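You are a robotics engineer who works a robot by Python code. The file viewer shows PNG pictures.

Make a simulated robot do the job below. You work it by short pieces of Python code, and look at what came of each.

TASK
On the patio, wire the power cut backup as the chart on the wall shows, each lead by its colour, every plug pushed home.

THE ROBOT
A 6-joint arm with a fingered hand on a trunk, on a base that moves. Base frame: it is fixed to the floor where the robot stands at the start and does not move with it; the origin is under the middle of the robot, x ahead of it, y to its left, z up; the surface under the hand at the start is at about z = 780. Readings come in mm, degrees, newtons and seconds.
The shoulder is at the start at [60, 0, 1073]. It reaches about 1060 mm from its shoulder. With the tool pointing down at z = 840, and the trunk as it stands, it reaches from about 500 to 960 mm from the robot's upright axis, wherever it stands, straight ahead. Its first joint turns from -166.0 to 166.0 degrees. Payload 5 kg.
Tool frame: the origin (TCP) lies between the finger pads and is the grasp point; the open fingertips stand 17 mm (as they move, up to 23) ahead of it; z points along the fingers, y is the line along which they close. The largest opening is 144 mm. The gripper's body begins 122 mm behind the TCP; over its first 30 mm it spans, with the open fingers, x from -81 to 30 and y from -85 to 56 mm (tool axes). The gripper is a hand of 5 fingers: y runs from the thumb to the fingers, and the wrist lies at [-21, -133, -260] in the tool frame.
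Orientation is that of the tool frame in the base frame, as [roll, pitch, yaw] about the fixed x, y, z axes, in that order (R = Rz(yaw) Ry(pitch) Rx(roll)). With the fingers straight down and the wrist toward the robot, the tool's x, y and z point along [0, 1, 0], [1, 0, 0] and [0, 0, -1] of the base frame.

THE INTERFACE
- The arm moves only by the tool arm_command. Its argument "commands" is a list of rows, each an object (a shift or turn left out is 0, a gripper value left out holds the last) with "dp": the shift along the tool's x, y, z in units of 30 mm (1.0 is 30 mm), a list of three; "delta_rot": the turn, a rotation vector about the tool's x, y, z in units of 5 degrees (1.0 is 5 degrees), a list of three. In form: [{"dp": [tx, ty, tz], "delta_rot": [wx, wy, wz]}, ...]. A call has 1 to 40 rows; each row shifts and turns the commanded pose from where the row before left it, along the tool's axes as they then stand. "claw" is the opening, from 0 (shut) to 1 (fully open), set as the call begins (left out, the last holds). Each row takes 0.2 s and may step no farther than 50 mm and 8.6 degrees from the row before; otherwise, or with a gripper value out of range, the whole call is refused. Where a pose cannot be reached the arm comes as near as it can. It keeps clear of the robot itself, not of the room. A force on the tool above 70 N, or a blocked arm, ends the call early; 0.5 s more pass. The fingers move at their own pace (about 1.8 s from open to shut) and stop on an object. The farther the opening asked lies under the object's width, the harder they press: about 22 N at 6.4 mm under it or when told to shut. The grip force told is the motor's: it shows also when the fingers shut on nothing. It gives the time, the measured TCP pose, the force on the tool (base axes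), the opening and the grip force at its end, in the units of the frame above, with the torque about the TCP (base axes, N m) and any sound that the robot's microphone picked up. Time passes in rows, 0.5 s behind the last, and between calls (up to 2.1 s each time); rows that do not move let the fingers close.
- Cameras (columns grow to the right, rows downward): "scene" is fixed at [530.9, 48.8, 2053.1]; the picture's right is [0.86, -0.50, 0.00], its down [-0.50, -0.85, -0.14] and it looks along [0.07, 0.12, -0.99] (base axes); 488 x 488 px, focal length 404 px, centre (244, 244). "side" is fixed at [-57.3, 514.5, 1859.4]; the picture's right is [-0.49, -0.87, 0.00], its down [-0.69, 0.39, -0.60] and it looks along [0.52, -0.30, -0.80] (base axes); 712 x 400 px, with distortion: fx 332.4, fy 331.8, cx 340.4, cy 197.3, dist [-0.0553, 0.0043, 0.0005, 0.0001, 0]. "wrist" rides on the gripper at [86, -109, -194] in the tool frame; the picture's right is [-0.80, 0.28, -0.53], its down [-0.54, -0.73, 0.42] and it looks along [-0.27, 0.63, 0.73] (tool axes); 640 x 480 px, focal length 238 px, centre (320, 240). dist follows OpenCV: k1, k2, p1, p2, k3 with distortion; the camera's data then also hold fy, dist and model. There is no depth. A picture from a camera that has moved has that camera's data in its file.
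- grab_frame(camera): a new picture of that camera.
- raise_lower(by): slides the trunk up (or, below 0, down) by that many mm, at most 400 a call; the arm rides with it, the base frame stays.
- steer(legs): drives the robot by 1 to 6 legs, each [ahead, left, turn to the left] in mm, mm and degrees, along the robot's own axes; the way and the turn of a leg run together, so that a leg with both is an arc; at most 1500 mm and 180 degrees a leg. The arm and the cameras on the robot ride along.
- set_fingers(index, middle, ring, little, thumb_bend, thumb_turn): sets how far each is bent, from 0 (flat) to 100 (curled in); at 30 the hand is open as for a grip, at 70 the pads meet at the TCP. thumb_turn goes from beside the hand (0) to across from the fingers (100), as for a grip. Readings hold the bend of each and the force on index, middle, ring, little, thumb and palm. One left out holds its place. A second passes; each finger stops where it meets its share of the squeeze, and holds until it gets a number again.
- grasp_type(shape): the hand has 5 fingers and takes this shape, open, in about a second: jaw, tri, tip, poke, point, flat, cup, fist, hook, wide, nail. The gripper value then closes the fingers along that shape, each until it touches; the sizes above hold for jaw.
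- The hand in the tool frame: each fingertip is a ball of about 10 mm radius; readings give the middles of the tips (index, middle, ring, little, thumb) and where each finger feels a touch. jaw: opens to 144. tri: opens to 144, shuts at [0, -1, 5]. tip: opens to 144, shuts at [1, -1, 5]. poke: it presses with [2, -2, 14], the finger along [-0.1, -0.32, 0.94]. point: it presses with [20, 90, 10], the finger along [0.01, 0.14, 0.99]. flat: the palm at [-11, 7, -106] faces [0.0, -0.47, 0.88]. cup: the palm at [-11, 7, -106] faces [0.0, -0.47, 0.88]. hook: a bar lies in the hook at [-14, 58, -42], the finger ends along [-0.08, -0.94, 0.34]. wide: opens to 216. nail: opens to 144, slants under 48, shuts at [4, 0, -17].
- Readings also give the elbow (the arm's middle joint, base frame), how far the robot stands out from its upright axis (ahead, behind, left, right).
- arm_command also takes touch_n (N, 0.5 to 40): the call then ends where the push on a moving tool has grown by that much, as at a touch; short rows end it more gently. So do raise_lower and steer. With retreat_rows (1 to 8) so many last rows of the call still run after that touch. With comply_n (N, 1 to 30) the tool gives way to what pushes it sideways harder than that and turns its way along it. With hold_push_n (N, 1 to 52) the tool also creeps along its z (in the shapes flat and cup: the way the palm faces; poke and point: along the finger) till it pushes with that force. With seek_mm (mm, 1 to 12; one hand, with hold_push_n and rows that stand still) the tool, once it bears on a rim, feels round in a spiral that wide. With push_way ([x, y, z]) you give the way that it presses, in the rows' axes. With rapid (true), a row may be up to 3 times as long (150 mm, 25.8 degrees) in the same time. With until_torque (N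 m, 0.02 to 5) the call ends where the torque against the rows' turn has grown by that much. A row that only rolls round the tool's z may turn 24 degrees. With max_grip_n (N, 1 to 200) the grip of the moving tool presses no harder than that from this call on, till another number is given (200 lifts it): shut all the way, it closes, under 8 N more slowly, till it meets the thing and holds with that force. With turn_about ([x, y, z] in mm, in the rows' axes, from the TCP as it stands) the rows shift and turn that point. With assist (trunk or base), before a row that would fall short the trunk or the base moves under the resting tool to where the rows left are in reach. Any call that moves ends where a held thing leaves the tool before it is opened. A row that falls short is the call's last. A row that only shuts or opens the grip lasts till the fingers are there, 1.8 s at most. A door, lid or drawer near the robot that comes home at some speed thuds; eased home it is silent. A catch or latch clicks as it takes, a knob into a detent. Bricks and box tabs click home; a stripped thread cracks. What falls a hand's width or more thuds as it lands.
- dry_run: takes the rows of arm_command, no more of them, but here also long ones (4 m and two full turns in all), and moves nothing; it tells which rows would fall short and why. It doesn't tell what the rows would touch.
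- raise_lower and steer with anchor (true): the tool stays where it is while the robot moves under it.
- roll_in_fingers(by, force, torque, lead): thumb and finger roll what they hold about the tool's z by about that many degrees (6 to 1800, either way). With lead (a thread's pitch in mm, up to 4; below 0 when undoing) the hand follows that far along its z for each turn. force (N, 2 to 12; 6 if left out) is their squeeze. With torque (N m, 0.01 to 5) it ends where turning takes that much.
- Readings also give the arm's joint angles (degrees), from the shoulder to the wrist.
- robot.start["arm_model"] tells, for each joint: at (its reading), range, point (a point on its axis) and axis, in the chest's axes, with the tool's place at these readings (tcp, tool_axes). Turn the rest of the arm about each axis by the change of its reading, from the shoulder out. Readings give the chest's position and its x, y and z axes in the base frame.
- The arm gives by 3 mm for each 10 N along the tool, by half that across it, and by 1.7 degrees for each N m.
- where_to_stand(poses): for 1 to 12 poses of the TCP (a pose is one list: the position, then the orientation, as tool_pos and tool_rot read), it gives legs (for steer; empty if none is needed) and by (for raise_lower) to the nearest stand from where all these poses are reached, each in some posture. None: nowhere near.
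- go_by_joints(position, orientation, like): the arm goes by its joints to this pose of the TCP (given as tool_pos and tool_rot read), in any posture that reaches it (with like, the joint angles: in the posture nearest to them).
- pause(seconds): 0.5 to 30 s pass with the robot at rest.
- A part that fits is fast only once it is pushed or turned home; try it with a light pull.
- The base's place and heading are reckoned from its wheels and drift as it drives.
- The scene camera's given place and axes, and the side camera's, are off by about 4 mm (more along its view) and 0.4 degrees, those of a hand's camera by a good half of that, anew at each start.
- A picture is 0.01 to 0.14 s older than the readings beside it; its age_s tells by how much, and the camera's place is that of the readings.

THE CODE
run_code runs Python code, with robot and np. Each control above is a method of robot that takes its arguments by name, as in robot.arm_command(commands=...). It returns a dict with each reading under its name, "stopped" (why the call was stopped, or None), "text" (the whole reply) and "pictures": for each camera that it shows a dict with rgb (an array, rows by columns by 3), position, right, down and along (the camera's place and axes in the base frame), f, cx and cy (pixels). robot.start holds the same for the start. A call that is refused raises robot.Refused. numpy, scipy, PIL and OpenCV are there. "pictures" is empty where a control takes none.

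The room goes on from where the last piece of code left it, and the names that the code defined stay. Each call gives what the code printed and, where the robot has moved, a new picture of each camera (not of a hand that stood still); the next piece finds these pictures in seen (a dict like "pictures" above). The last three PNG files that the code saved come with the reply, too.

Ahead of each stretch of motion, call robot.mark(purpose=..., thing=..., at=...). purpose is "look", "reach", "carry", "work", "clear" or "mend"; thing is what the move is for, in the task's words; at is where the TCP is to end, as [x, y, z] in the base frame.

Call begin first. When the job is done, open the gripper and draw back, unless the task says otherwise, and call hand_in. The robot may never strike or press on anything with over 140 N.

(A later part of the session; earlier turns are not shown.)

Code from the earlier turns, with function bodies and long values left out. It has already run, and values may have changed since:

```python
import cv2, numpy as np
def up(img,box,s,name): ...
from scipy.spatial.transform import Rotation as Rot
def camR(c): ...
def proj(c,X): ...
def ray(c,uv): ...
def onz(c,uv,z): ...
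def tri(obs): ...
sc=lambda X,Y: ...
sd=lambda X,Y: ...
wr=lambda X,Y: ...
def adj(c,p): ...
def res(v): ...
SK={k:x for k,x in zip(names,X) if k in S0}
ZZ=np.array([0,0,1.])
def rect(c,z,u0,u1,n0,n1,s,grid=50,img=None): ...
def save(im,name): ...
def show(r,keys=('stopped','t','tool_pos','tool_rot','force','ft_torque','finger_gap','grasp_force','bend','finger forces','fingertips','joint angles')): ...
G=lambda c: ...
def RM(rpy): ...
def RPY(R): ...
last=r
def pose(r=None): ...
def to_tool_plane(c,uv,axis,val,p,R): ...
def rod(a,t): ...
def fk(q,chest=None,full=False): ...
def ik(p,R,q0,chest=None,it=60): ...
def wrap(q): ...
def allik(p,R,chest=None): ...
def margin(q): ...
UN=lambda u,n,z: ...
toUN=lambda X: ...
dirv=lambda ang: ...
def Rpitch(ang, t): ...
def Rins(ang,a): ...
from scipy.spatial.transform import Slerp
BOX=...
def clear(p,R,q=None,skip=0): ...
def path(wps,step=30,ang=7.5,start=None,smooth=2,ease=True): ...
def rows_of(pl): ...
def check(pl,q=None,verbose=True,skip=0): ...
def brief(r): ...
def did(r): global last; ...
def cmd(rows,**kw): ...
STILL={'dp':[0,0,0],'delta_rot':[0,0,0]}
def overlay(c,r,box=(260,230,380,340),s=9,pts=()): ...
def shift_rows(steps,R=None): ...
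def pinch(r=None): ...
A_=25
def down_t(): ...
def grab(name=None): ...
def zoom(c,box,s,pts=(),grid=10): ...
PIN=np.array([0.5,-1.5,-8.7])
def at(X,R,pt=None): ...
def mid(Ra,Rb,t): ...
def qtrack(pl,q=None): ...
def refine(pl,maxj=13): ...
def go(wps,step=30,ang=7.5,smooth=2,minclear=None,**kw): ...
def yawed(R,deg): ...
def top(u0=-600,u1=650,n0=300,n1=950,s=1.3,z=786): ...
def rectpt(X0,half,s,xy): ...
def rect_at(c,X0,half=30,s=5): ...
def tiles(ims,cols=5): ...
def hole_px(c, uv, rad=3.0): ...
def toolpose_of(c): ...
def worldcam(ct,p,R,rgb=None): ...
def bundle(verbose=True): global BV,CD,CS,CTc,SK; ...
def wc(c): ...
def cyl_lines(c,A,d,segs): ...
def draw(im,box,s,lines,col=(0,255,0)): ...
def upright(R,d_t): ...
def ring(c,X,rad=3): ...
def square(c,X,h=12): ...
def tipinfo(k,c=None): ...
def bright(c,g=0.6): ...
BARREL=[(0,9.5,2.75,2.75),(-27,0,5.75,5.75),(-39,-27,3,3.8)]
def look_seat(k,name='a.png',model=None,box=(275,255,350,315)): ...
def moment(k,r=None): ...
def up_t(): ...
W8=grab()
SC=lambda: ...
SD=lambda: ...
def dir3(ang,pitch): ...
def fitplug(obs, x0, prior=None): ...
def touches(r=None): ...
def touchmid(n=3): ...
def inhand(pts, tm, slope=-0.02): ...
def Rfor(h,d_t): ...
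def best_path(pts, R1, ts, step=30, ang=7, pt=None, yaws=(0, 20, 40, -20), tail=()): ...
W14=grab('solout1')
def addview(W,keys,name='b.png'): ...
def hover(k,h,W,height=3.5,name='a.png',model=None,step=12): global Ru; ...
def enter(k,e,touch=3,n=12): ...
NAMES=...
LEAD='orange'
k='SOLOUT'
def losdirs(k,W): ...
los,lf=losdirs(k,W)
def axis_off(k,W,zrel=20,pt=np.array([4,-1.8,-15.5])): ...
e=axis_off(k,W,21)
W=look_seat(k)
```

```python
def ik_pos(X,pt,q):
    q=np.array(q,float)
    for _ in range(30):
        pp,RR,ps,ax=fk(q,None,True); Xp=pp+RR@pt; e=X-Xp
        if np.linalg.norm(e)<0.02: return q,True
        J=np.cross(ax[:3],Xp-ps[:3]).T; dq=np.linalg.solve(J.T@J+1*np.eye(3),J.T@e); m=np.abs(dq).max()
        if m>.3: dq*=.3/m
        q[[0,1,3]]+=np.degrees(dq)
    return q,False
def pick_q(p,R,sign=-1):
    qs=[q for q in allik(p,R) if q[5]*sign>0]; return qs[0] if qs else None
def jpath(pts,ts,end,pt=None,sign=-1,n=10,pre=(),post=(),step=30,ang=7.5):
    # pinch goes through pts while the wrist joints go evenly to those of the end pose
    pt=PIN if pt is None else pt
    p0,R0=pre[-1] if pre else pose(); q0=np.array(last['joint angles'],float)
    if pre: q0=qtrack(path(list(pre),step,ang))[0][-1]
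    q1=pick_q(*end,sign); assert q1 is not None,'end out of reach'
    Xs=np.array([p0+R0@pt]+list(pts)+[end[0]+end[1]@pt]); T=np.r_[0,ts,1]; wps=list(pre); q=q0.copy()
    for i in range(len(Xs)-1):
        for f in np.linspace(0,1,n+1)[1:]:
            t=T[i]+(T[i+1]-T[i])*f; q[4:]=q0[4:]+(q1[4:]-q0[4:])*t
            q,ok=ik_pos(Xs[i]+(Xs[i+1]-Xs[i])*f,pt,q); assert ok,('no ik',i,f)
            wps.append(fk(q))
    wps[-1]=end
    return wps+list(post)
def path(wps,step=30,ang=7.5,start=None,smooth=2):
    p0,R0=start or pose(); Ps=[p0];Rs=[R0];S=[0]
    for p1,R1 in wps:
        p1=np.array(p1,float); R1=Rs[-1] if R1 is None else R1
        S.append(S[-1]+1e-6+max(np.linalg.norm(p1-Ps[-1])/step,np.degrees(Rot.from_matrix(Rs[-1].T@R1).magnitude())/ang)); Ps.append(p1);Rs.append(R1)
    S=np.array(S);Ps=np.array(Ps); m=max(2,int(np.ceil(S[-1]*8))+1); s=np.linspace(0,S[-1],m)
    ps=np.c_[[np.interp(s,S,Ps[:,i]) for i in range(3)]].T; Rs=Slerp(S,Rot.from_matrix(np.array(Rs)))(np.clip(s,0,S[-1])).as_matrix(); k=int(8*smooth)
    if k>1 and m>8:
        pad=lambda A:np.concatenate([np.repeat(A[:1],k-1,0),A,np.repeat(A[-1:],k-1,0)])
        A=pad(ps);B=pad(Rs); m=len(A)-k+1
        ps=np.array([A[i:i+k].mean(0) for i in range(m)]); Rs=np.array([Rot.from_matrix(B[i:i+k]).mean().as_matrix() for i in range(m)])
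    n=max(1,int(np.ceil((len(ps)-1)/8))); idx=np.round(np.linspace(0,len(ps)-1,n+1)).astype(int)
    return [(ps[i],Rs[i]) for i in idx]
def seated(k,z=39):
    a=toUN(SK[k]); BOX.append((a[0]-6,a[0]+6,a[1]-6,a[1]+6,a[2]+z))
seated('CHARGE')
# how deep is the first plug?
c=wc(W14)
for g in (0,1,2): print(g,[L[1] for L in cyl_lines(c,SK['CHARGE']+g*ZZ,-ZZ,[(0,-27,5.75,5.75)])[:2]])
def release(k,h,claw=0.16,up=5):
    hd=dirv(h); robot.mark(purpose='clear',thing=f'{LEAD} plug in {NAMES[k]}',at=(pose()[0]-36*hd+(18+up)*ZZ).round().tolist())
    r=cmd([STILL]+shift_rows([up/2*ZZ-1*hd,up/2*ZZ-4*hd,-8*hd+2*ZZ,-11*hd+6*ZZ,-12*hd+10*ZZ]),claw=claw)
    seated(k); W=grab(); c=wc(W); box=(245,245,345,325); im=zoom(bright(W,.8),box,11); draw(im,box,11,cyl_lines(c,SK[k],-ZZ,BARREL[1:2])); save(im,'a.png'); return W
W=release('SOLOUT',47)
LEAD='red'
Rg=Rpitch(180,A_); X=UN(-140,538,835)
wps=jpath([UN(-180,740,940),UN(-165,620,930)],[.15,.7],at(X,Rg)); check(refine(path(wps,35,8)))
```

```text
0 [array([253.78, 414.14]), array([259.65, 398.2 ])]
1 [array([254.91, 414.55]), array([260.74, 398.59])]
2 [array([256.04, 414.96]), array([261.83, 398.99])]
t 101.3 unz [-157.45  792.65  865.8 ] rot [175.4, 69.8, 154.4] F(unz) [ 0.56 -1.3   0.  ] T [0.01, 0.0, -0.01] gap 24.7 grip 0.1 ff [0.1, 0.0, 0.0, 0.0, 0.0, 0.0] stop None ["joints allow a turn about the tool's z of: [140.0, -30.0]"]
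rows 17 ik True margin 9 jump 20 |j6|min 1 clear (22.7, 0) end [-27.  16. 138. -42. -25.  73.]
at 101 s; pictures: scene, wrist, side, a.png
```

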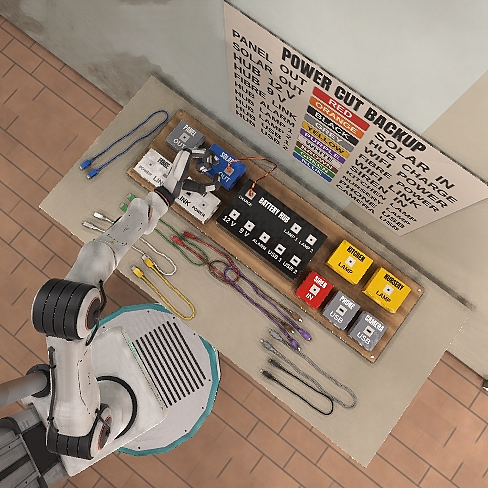

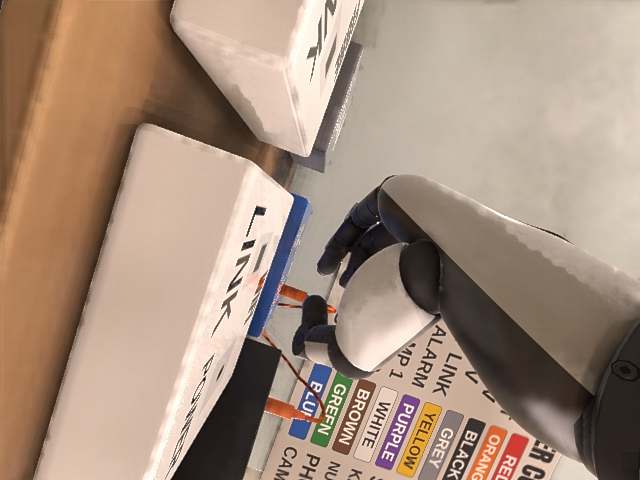

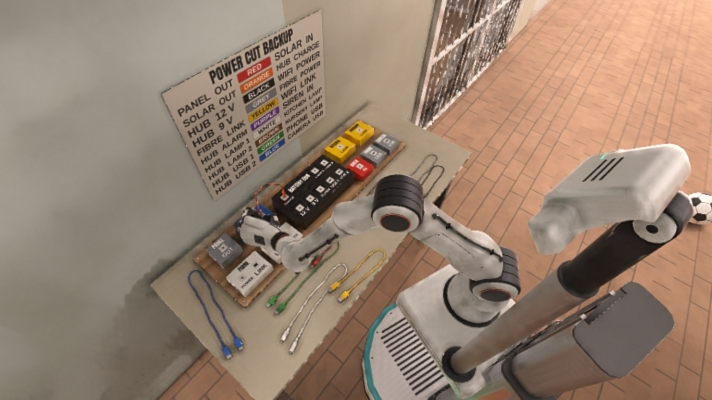

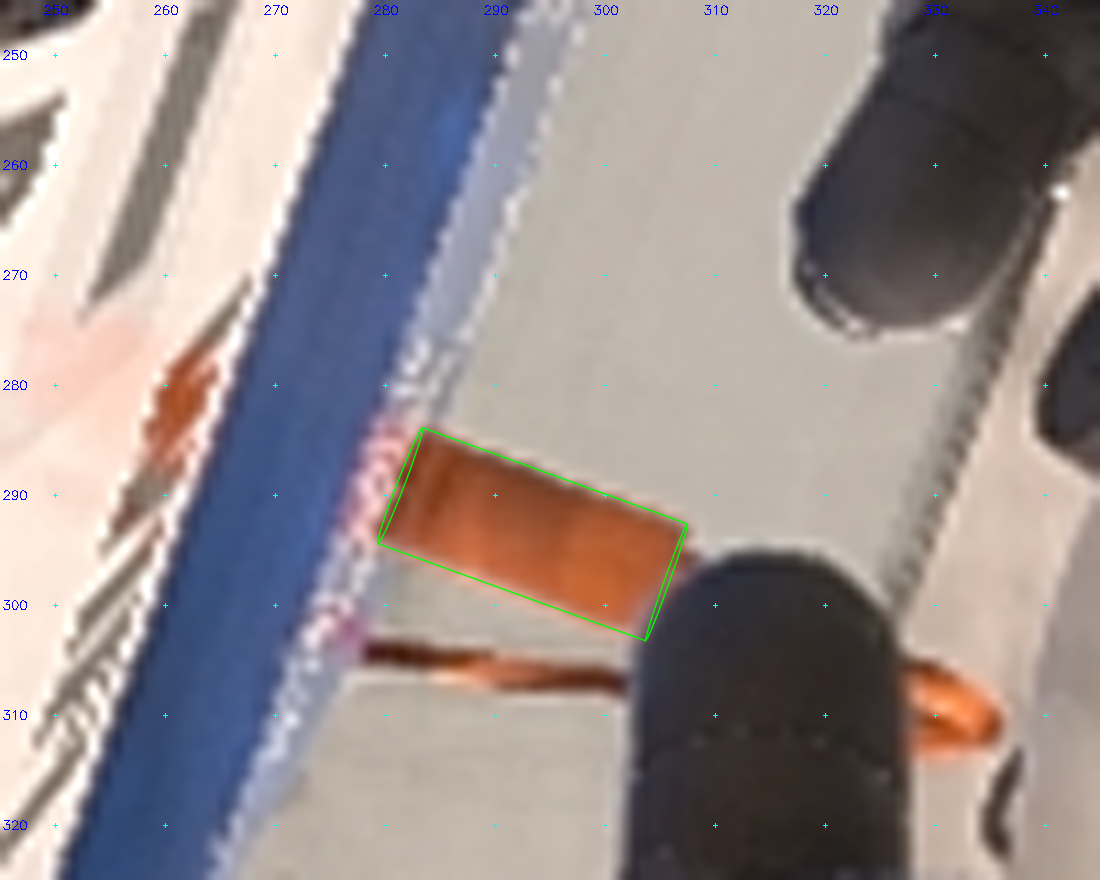

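```python
c=wc(W); box=(250,385,320,435); im=zoom(W,box,16); draw(im,box,16,cyl_lines(c,SK['CHARGE'],-ZZ,BARREL[1:2])); save(im,'a.png')
c=wc(W8); box=(265,275,325,315); im=zoom(W8,box,16); draw(im,box,16,cyl_lines(c,SK['CHARGE'],-ZZ,BARREL[1:2])); save(im,'b.png')
```

```text
at 101 s; pictures: a.png, b.png
```

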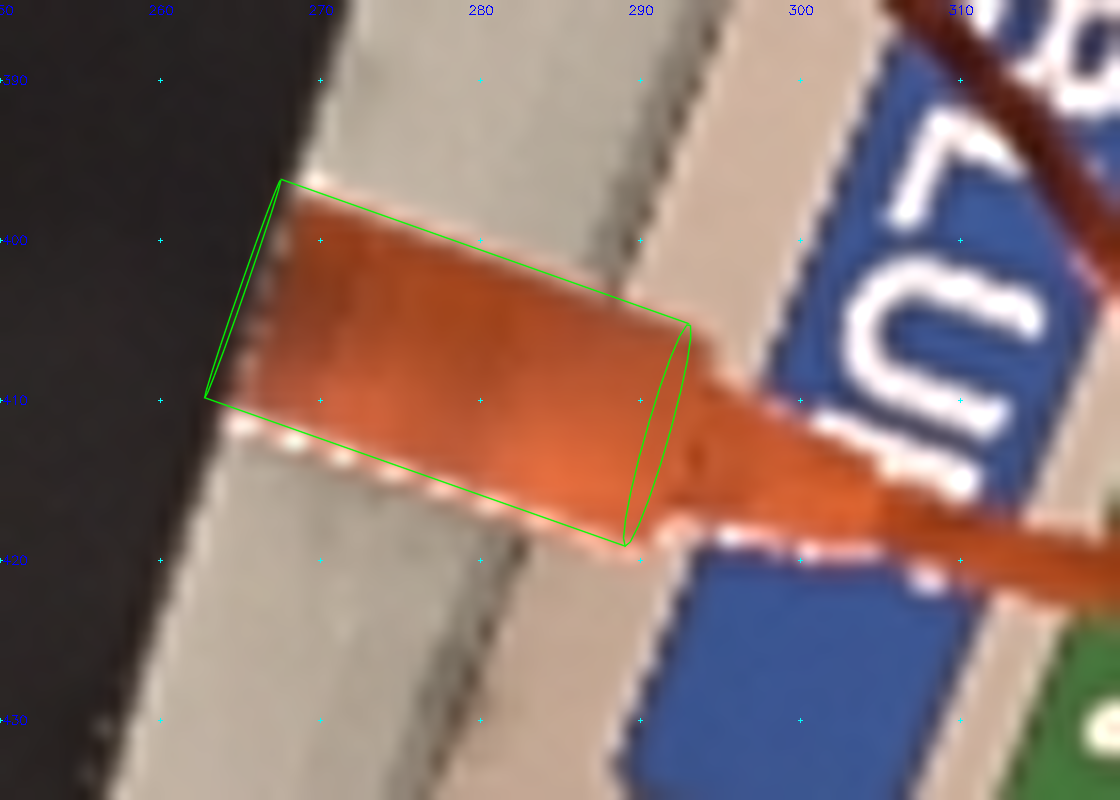

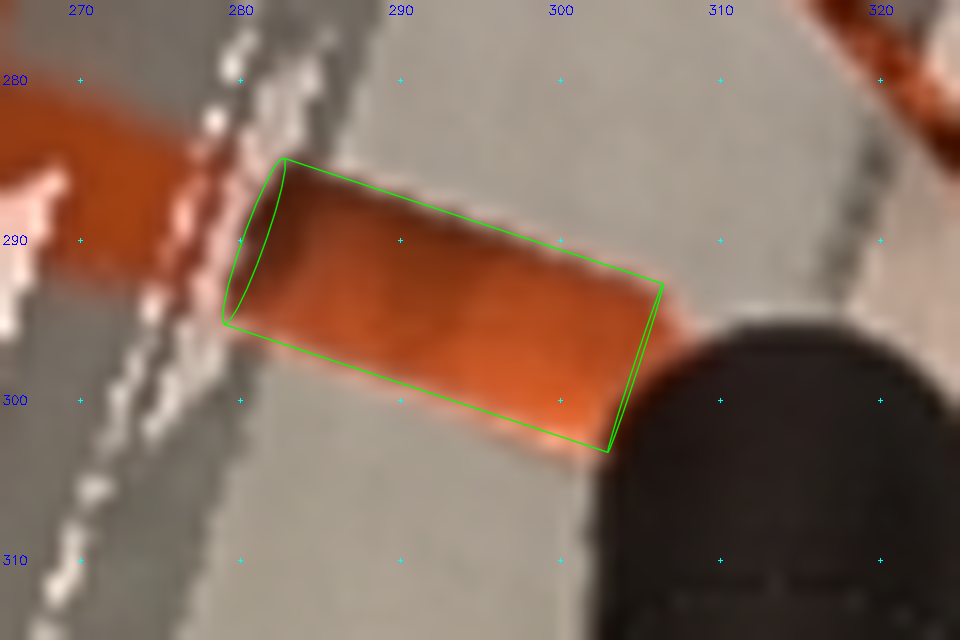

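```python
LEAD='orange'; k='CHARGE'; h=42; hd=dirv(h); Rr=Rins(h,24); BP=np.array([4,-1.8,-15.5])
robot.mark(purpose='mend',thing='orange plug in HUB CHARGE',at=at(SK[k]+21*ZZ,Rr,BP)[0].round().tolist())
r=go([at(UN(-140,770,900),Rr,BP),at(SK[k]+28*ZZ-40*hd,Rr,BP),at(SK[k]+22*ZZ-16*hd,Rr,BP)],step=22,ang=5)
W=look_seat(k,'b.png',box=(265,250,350,315))
e=axis_off(k,W,22); print(toUN(e))
```

```text
rows 9 ik True margin 7 jump 4 |j6|min 50 clear (4.8, 1) end [ -38.   38.  110. -157.   50.   73.]
t 103.4 unz [-40.42 785.21 878.6 ] rot [-179.0, 66.1, 154.5] F(unz) [-0.26 -0.11 -0.1 ] T [0.01, 0.01, -0.01] gap 24.7 grip 0.1 ff [0.0, 0.1, 0.0, 0.0, 0.0, 0.1] stop None ["joints allow a turn about the tool's z of: [200.0, -30.0]"]
[13.   10.05 -1.08]
at 103 s; pictures: scene, wrist, side, b.png
```

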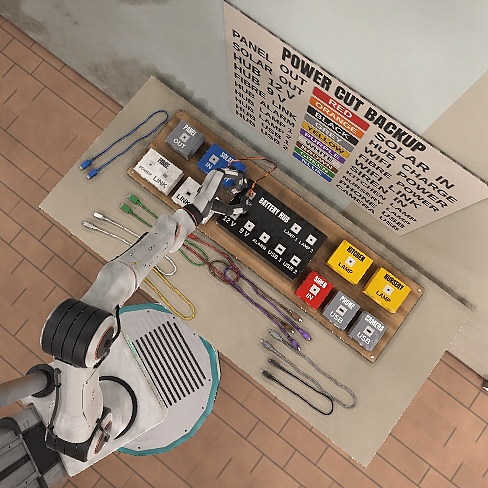

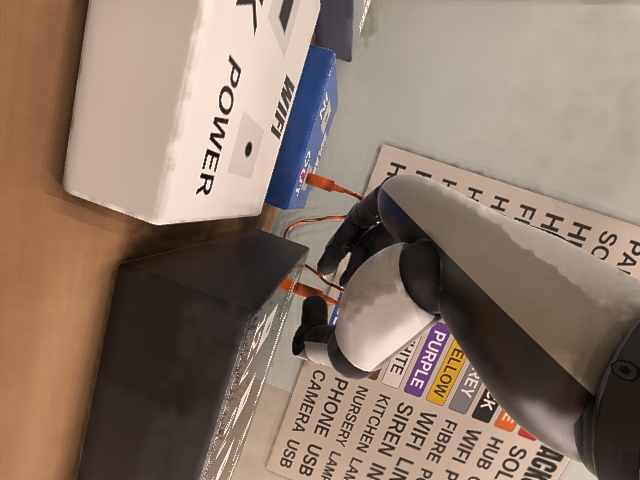

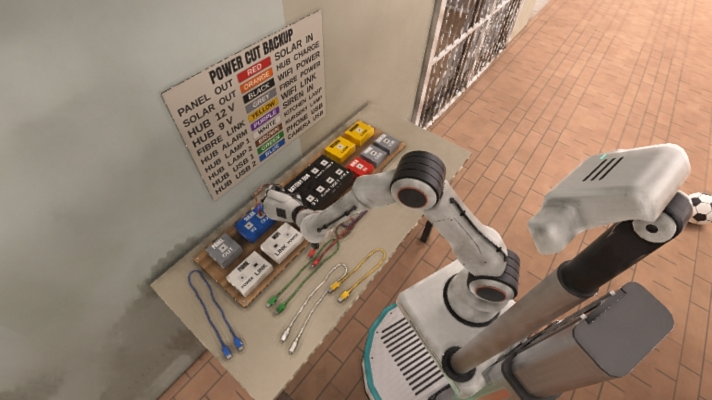

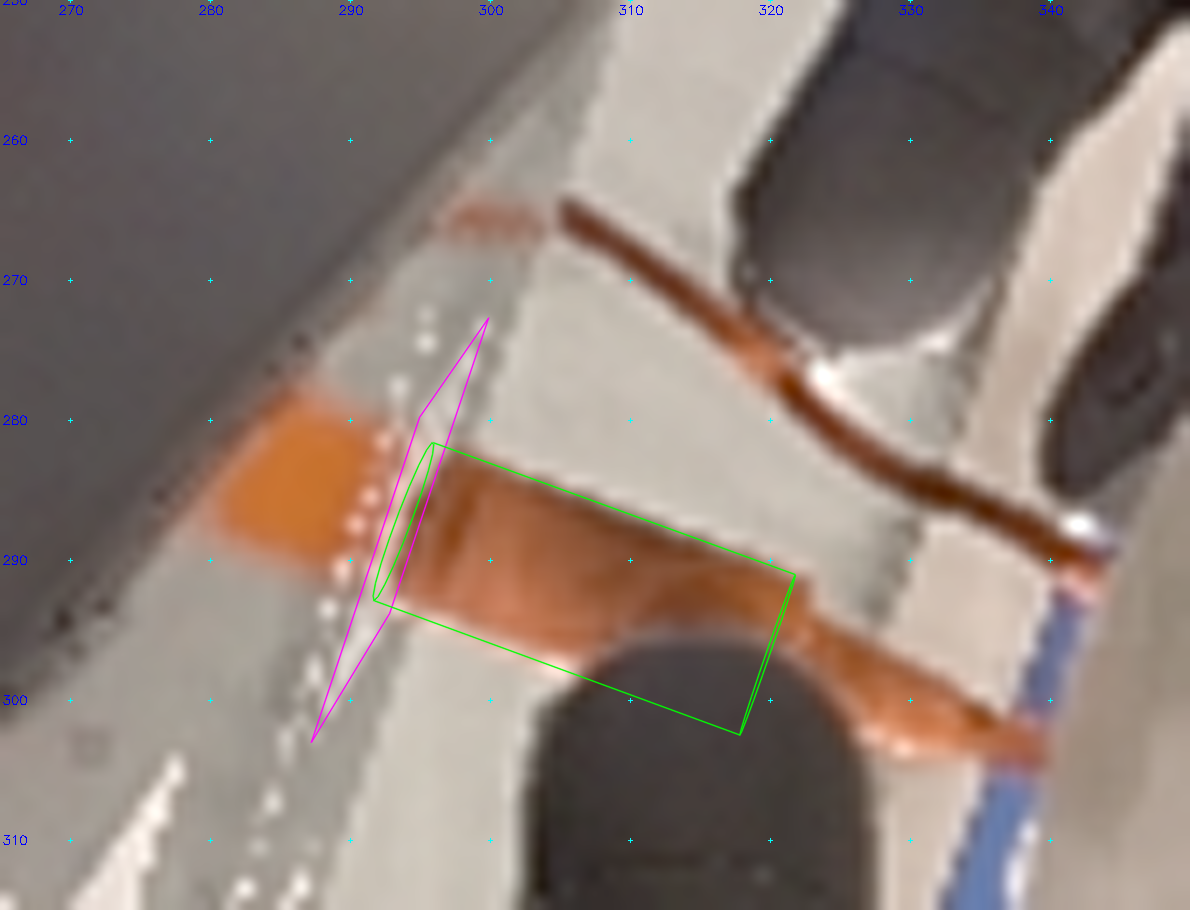

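```python
e[2]=-0.5
r=cmd(shift_rows([e*.4,e*.35,e*.25]))
r=cmd([STILL]*3,claw=0.0,max_grip_n=16)
r=cmd([STILL]*6,hold_push_n=11,push_way=down_t()); W=look_seat(k,'b.png')
W=release('CHARGE',42)
LEAD='red'
Rg=Rpitch(180,A_); X=UN(-140,538,835)
wps=jpath([UN(-100,710,950),UN(-130,610,930)],[.15,.7],at(X,Rg)); check(refine(path(wps,35,8)))
```

```text
t 104.4 unz [-27.59 795.29 877.7 ] rot [-179.0, 66.0, 154.4] F(unz) [-0.68 -0.91 -0.7 ] T [-0.03, -0.01, -0.01] gap 24.7 grip 0.0 ff [0.0, 0.0, 0.0, 0.0, 0.0, 0.0] stop None ["joints allow a turn about the tool's z of: [200.0, -20.0]"]
t 106.1 unz [-27.65 795.42 877.6 ] rot [-179.0, 66.3, 154.4] F(unz) [-0.09  0.58  0.6 ] T [0.03, 0.0, -0.06] gap 5.8 grip 16.2 ff [13.3, 0.0, 0.0, 0.1, 12.4, 0.1] stop None ['mean force: [0.21, -0.13, 0.21]', 'touch: [[4.7, 5.0, -15.5], -, -, -, [1.5, -7.0, -16.2]]', "joints allow a turn about the tool's z of: [200.0, -20.0]"]
t 107.5 unz [-29.36 796.53 874.5 ] rot [-180.0, 66.0, 153.5] F(unz) [ 1.49 -0.59 10.9 ] T [0.08, 0.19, 0.0] gap 5.9 grip 15.8 ff [13.0, 0.1, 0.1, 0.0, 13.5, 0.0] stop None ['mean force: [-0.01, 0.98, 8.59]', 'touch: [[3.9, 4.4, -16.8], -, -, -, [0.4, -6.5, -17.1]]', "joints allow a turn about the tool's z of: [200.0, -30.0]"]
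t 110.0 unz [-55.64 771.57 891.7 ] rot [-178.6, 66.2, 154.9] F(unz) [-0.2  0.3 -0.3] T [0.0, -0.01, -0.03] gap 24.3 grip 0.1 ff [0.1, 0.1, 0.0, 0.1, 0.1, 0.0] stop None ["joints allow a turn about the tool's z of: [200.0, -20.0]"]
rows 17 ik True margin 9 jump 22 |j6|min 1 clear (21.4, 1) end [-27.  16. 138. -42. -25.  73.]
at 110 s; pictures: scene, wrist, side, b.png, a.png
```

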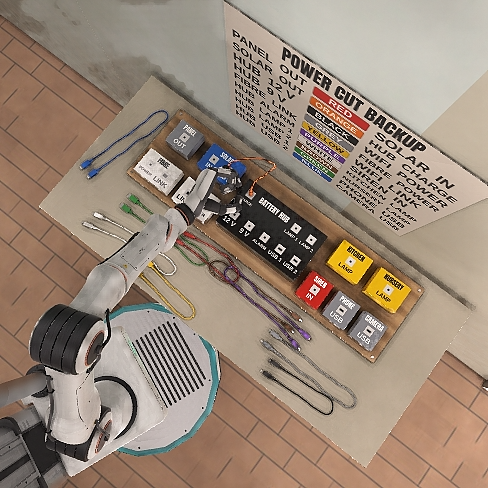

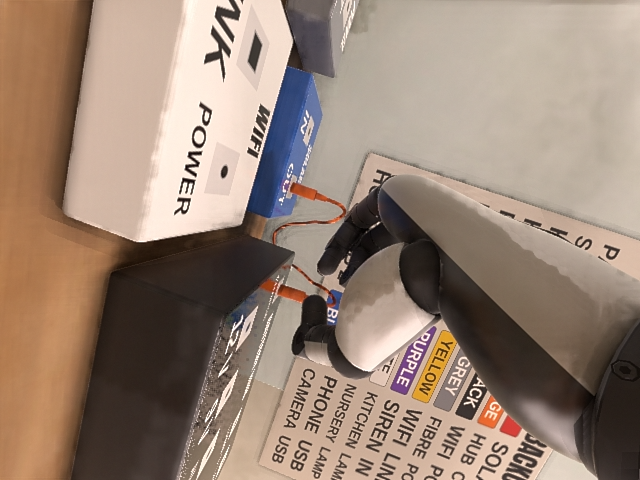

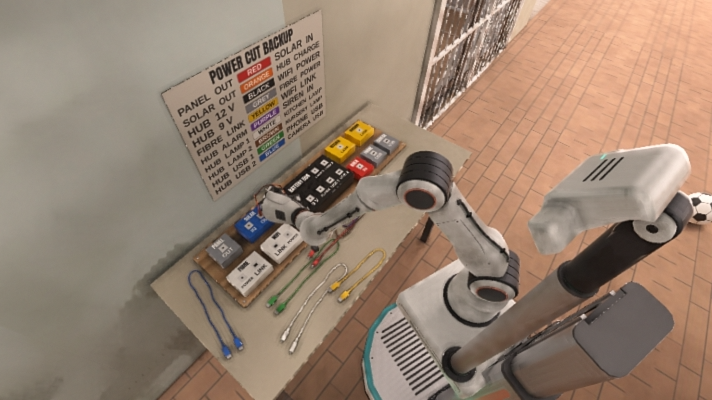

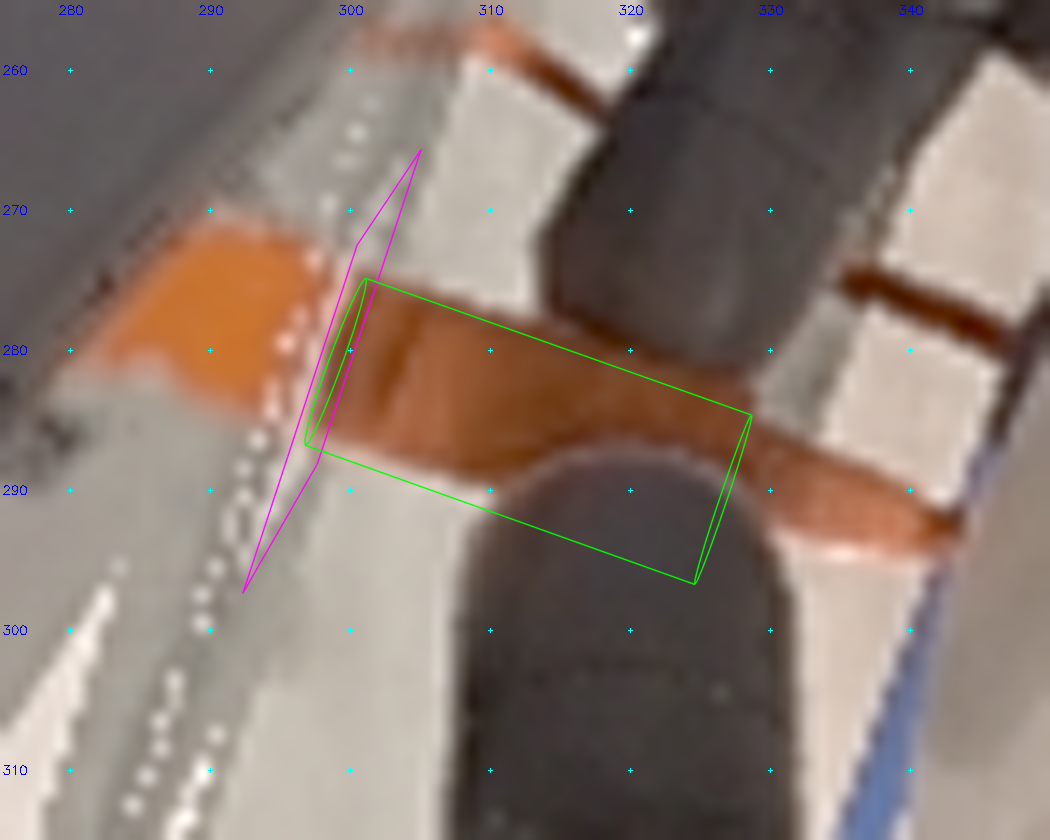

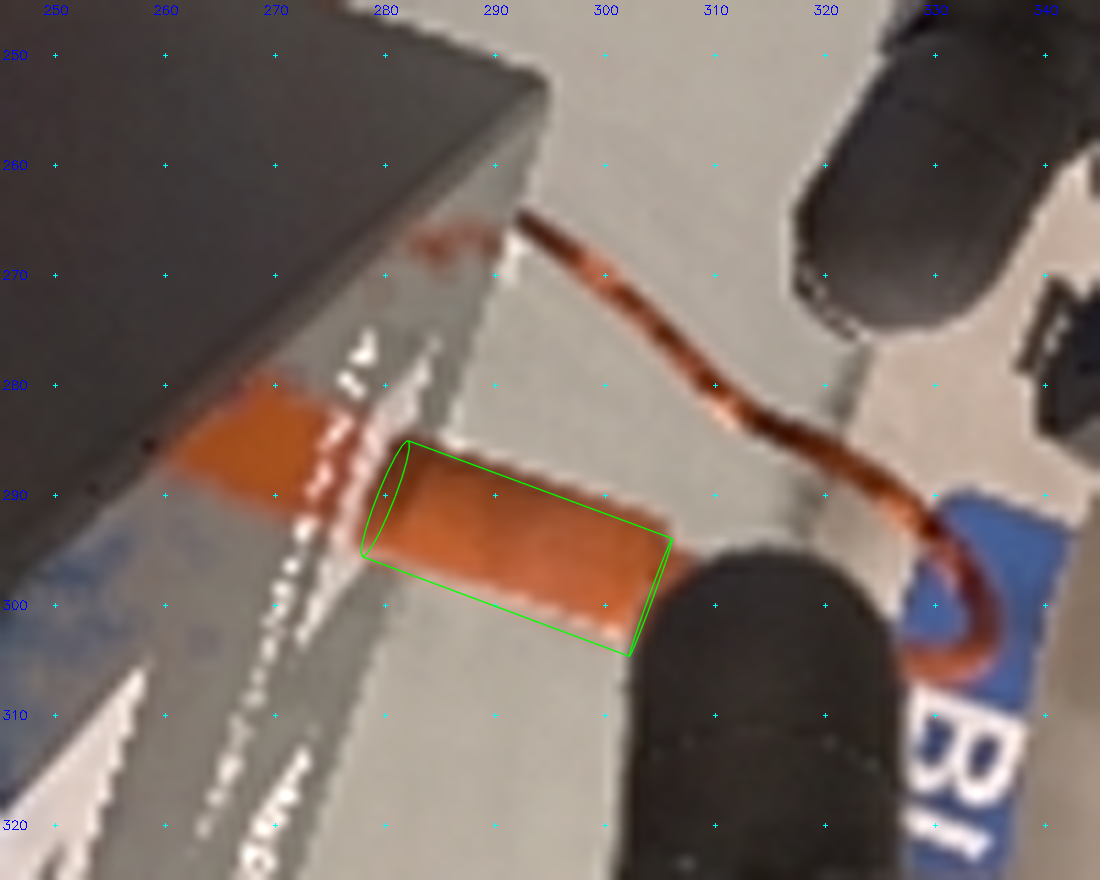

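```python
robot.mark(purpose='reach',thing='red lead, first plug',at=at(UN(-140,538,786),Rg)[0].round().tolist())
print(robot.dry_run(commands=rows_of(refine(path(wps,35,8))))['text'])
r=go(wps,step=35,ang=8,claw=0.14); print(r['joint angles'])
W=grab('red1'); save(rect(wc(W),786,-200,-80,490,610,8,grid=10),'a.png')
```

```text
every row is in reach
fingertips at the last pose, as now bent (base frame): [[471.0, 337.0, 843.0], [459.0, 294.0, 883.0], [463.0, 269.0, 883.0], [469.0, 250.0, 885.0], [429.0, 320.0, 845.0]]
rows 17 ik True margin 9 jump 22 |j6|min 1 clear (21.4, 1) end [-27.  16. 138. -42. -25.  73.]
t 114.5 unz [-144.33  540.49  826.  ] rot [179.9, -25.3, 111.9] F(unz) [-0.02 -0.32  0.  ] T [0.0, -0.02, 0.02] gap 18.8 grip 0.1 ff [0.0, 0.0, 0.1, 0.0, 0.0, 0.1] stop None ["joints allow a turn about the tool's z of: [20.0, -240.0]"]
[-27.4, 16.2, 0.0, 137.7, -41.6, -25.8, 72.9]
at 115 s; pictures: scene, wrist, side, a.png
```

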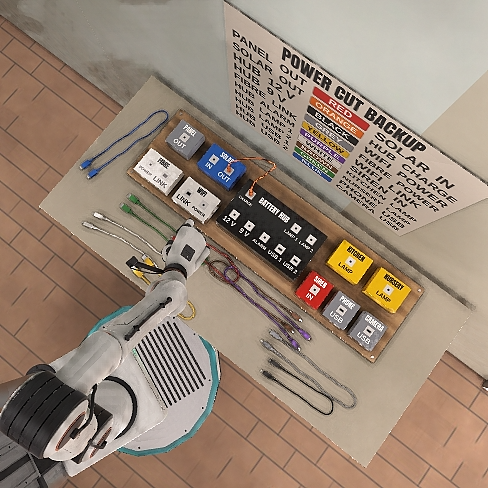

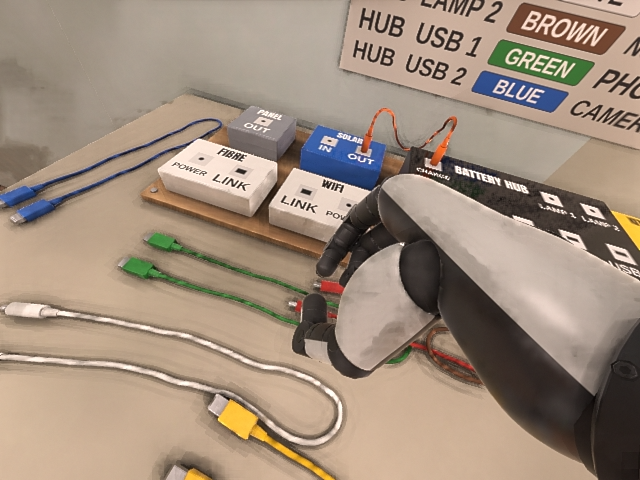

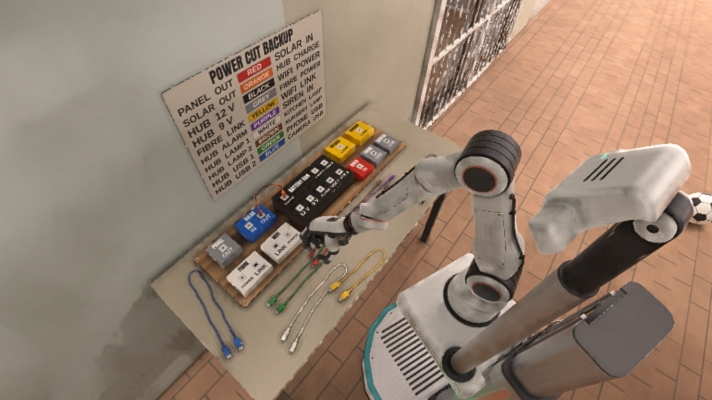

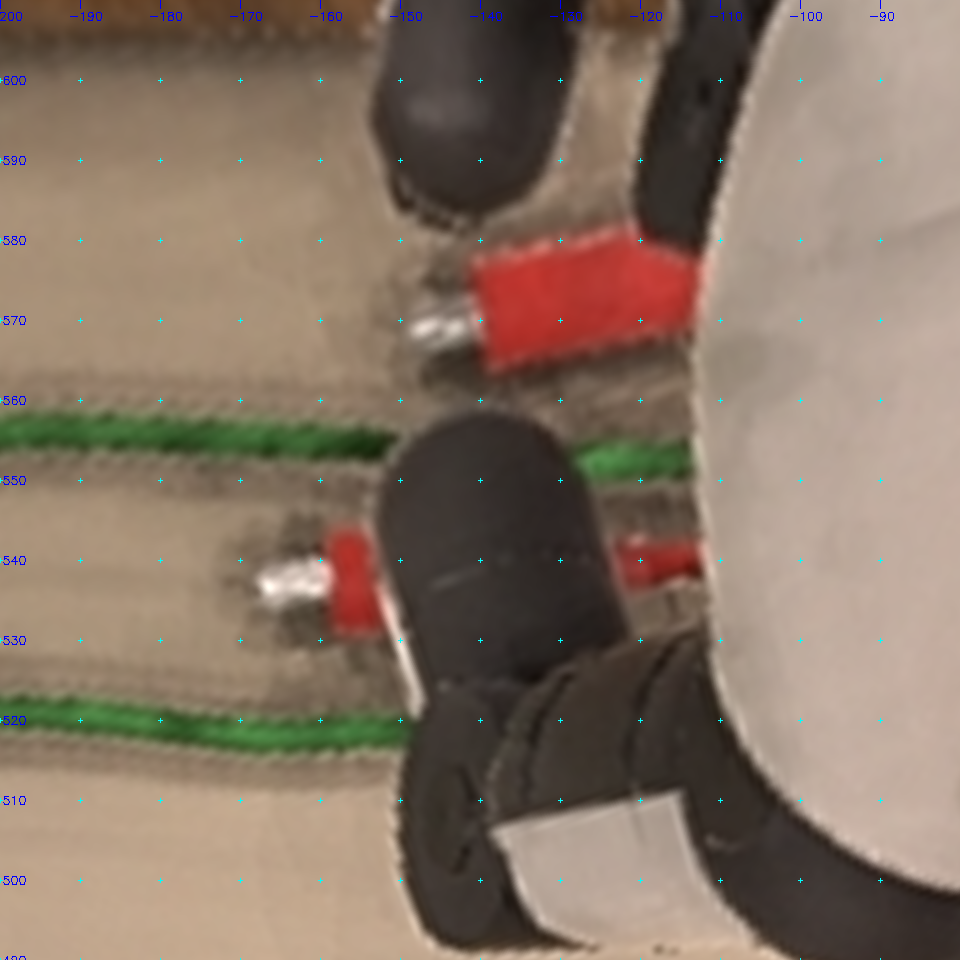

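```python
addview(W,['FPOW','FLINK','PANEL','SOLIN','WLINK','LAMP1','LAMP2'],None); bundle(False)
PB=(280,260,350,315)
def nails_down(W,sh,ang,z=786,back=21,side=0,a=None,claw=0.13,pt=None):
    global Rg
    Rg=Rpitch(ang,A_ if a is None else a); X=UN(sh[0],sh[1],z+4)-back*dirv(ang)+side*Rg[:,1]
    pl=path([at(X,Rg,np.array([0.5,-0.8,-8.7]) if pt is None else pt)],step=12,ang=5,start=toolpose_of(W)); ok,q,cl,j=check(pl); assert ok
    cmd(rows_of(pl),claw=claw)
    r=cmd([STILL]*4,hold_push_n=3,push_way=down_t()); p,R=pose(); print('pin',toUN(p+R@PIN))
    W=grab(); save(zoom(bright(W,.85),PB,14),'a.png'); return W
def shut(grip=8):
    r=cmd([STILL]*5,claw=0.0,max_grip_n=grip,hold_push_n=2.5,push_way=down_t()); p,R=pose(); print('pin',toUN(p+R@PIN))
    W=grab(); save(zoom(bright(W,.85),PB,14),'b.png'); return W
Wd=nails_down(W,(-158.7,537.5),183.5)
```

```text
FPOW [-0.46 -0.55] 11 True
FLINK [ 0.56 -0.29] 42 True
PANEL [-0.25 -0.04] 6 True
SOLIN [-0.11 -0.13] 6 True
WLINK [-0.11 -0.23] 45 True
LAMP1 [ 0.25 -0.57] 8 True
LAMP2 [ 0.25 -0.64] 9 True
cost 17.2 n 244 hand [-0.51  1.78 -0.38  0.16 -0.04  0.02] +- [0.41 0.5  0.49 0.08 0.07 0.07] th -0.02
rows 6 ik True margin 9 jump 2 |j6|min 26 clear (4.8, 11) end [-26.  24. 136. -38. -32.  67.]
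t 116.0 unz [-140.39  540.11  783.3 ] rot [-179.7, -24.8, 114.9] F(unz) [0.17 0.15 0.8 ] T [-0.01, 0.03, 0.01] gap 19.6 grip 0.2 ff [0.7, 0.0, 0.0, 0.0, 0.1, 0.1] stop None ['touch: [[0.5, 30.4, -9.3], -, -, -, -]', "joints allow a turn about the tool's z of: [20.0, -240.0]"]
t 117.2 unz [-141.19  539.99  782.  ] rot [-179.9, -24.7, 115.0] F(unz) [ 0.08 -0.35  2.7 ] T [0.03, -0.08, -0.01] gap 18.2 grip 0.1 ff [3.4, 0.0, 0.0, 0.1, 0.0, 0.0] stop None ['mean force: [-0.48, 0.08, 2.33]', 'touch: [[0.5, 30.6, -9.6], -, -, -, -]', "joints allow a turn about the tool's z of: [20.0, -240.0]"]
pin [-137.93  538.7   790.12]
at 117 s; pictures: scene, wrist, side, a.png
```

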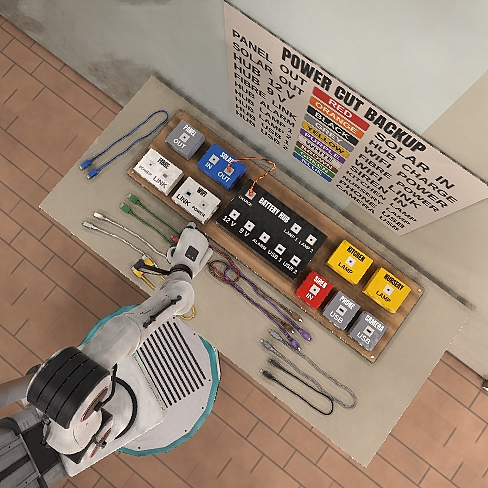

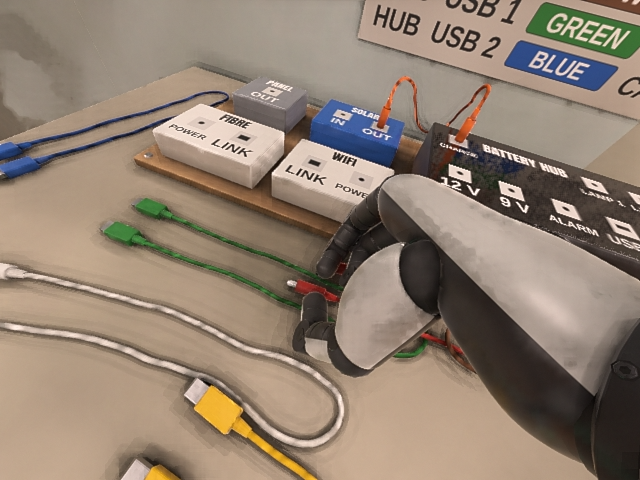

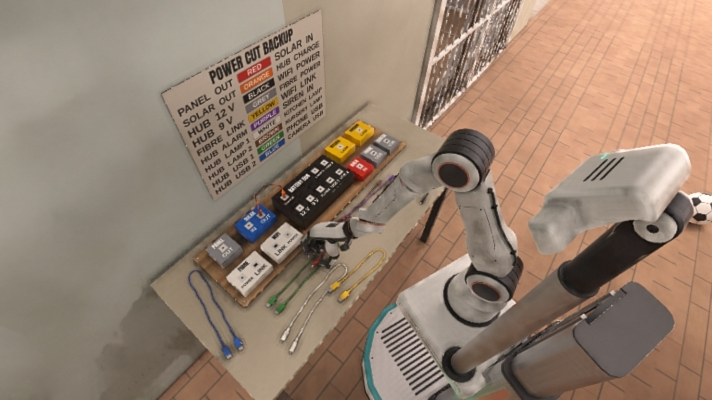

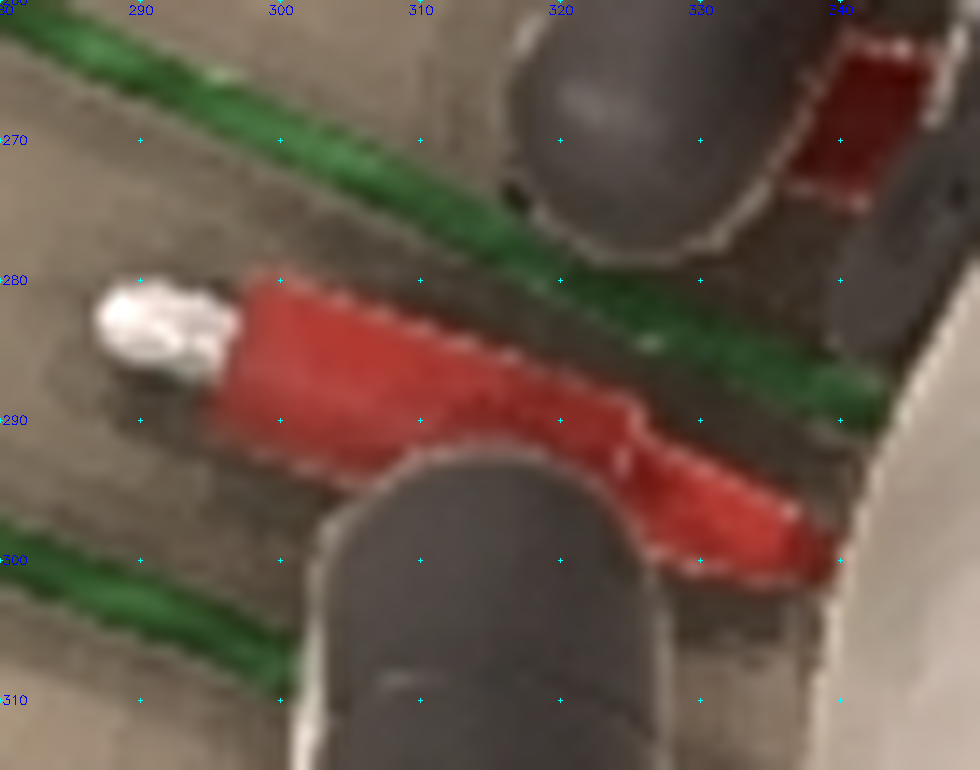

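```python
def rolled(R,ang,deg):  # raises the index side
    d=dirv(ang); Rr=rod(d,np.radians(deg))@R
    return Rr if Rr[2,1]>R[2,1] or deg<0 else rod(d,np.radians(-deg))@R
p,R=pose(); X=p+R@PIN; R2=rolled(R,183.5,8)
pl=path([at(X-1.5*ZZ-1.0*R[:,1],R2)],ang=3,smooth=1)
r=cmd(rows_of(pl)+[STILL]*3,hold_push_n=3,push_way=down_t(),claw=0.10); p,R=pose(); print('pin',toUN(p+R@PIN))
W=grab(); save(zoom(bright(W,.85),PB,14),'a.png')
Ws=shut()
```

```text
t 119.0 unz [-138.7  540.3  779.9] rot [171.5, -24.4, 118.7] F(unz) [ 1.08 -0.54  4.1 ] T [-0.06, 0.04, 0.03] gap 14.6 grip 0.1 ff [0.1, 0.0, 0.0, 0.0, 0.1, 0.0] stop None ['mean force: [-0.13, -1.25, 3.21]', "joints allow a turn about the tool's z of: [30.0, -230.0]"]
pin [-135.38  537.92  787.74]
t 121.0 unz [-139.04  540.54  779.8 ] rot [171.6, -24.4, 118.6] F(unz) [-0.91 -0.93  3.1 ] T [-0.01, 0.01, -0.02] gap 3.9 grip 7.6 ff [8.7, 0.1, 0.1, 0.0, 8.5, 0.0] stop None ['mean force: [-0.57, 0.42, 2.73]', 'touch: [[-2.8, 5.1, -8.0], -, -, -, [-1.8, -7.8, -7.6]]', "joints allow a turn about the tool's z of: [30.0, -230.0]"]
pin [-135.72  538.16  787.64]
at 121 s; pictures: scene, wrist, side, a.png, b.png
```

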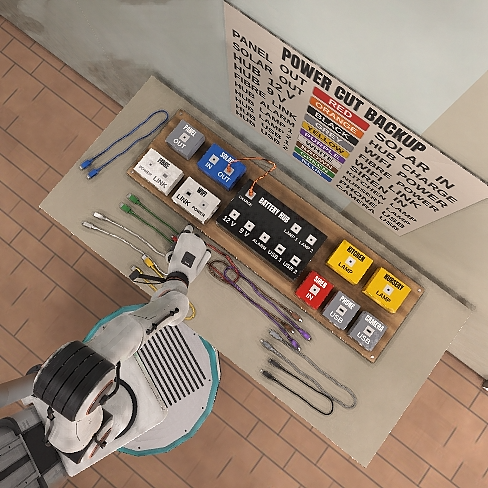

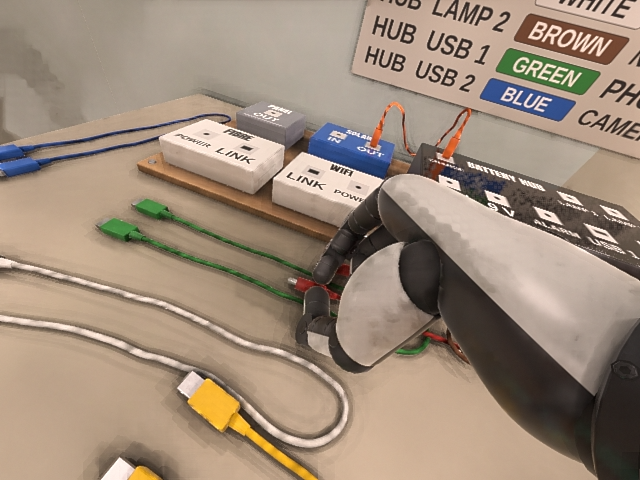

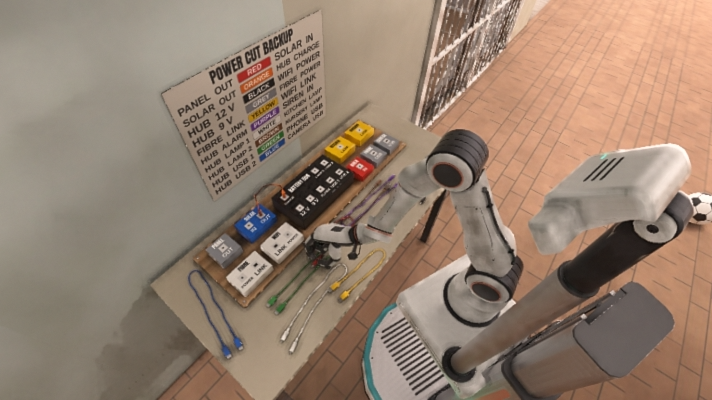

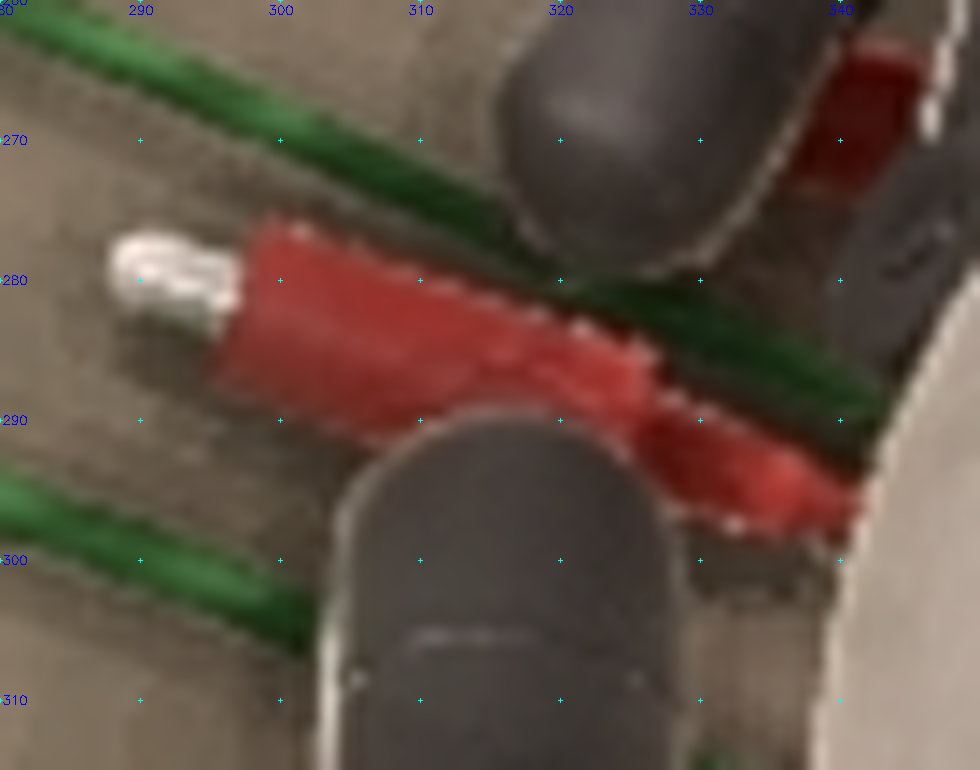

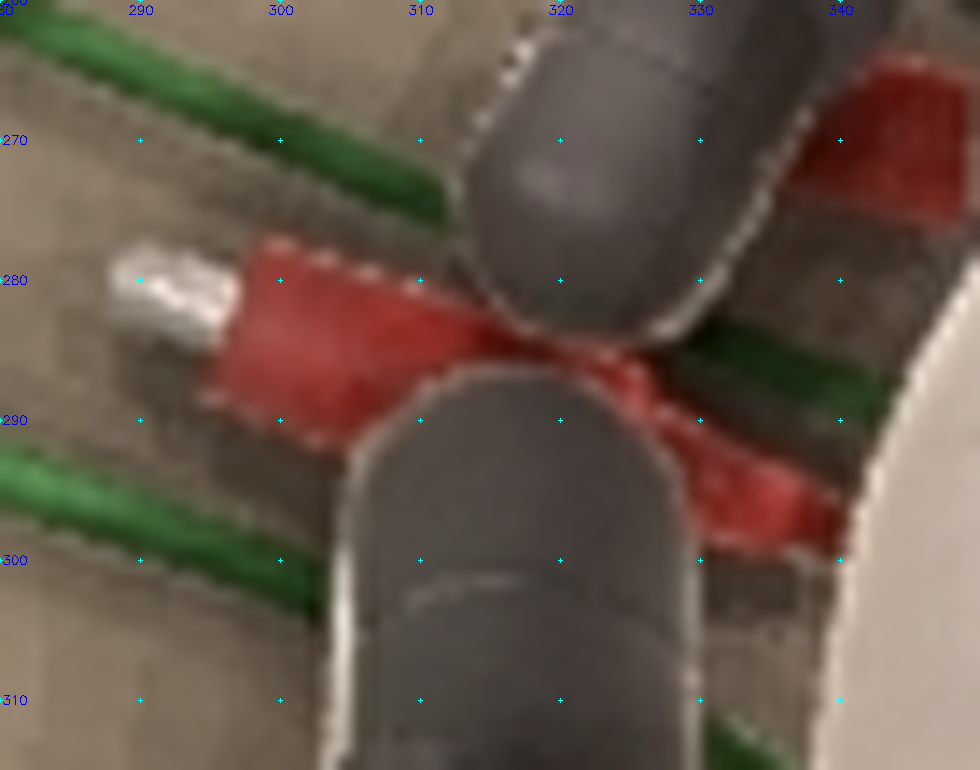

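```python
robot.mark(purpose='carry',thing='red lead, first plug to SOLAR IN',at=(SK['SOLIN']+15*ZZ).round().tolist())
def lift(steps=(4,8,10,12,12,8),grip=10):
    r=cmd(shift_rows([s*ZZ for s in steps]),claw=0.0,max_grip_n=grip); W=grab(); save(zoom(bright(W,.85),PB,14),'a.png'); return W
W=lift()
```

```text
t 122.6 unz [-140.84  541.14  833.3 ] rot [171.4, -24.4, 118.6] F(unz) [0.11 0.28 0.4 ] T [0.01, 0.02, -0.02] gap 2.0 grip 10.0 ff [9.2, 0.0, 0.0, 0.0, 9.1, 0.0] stop None ['touch: [[-1.4, 4.6, -7.1], -, -, -, [-1.0, -7.1, -5.4]]', "joints allow a turn about the tool's z of: [20.0, -230.0]"]
at 123 s; pictures: scene, wrist, side, a.png
```

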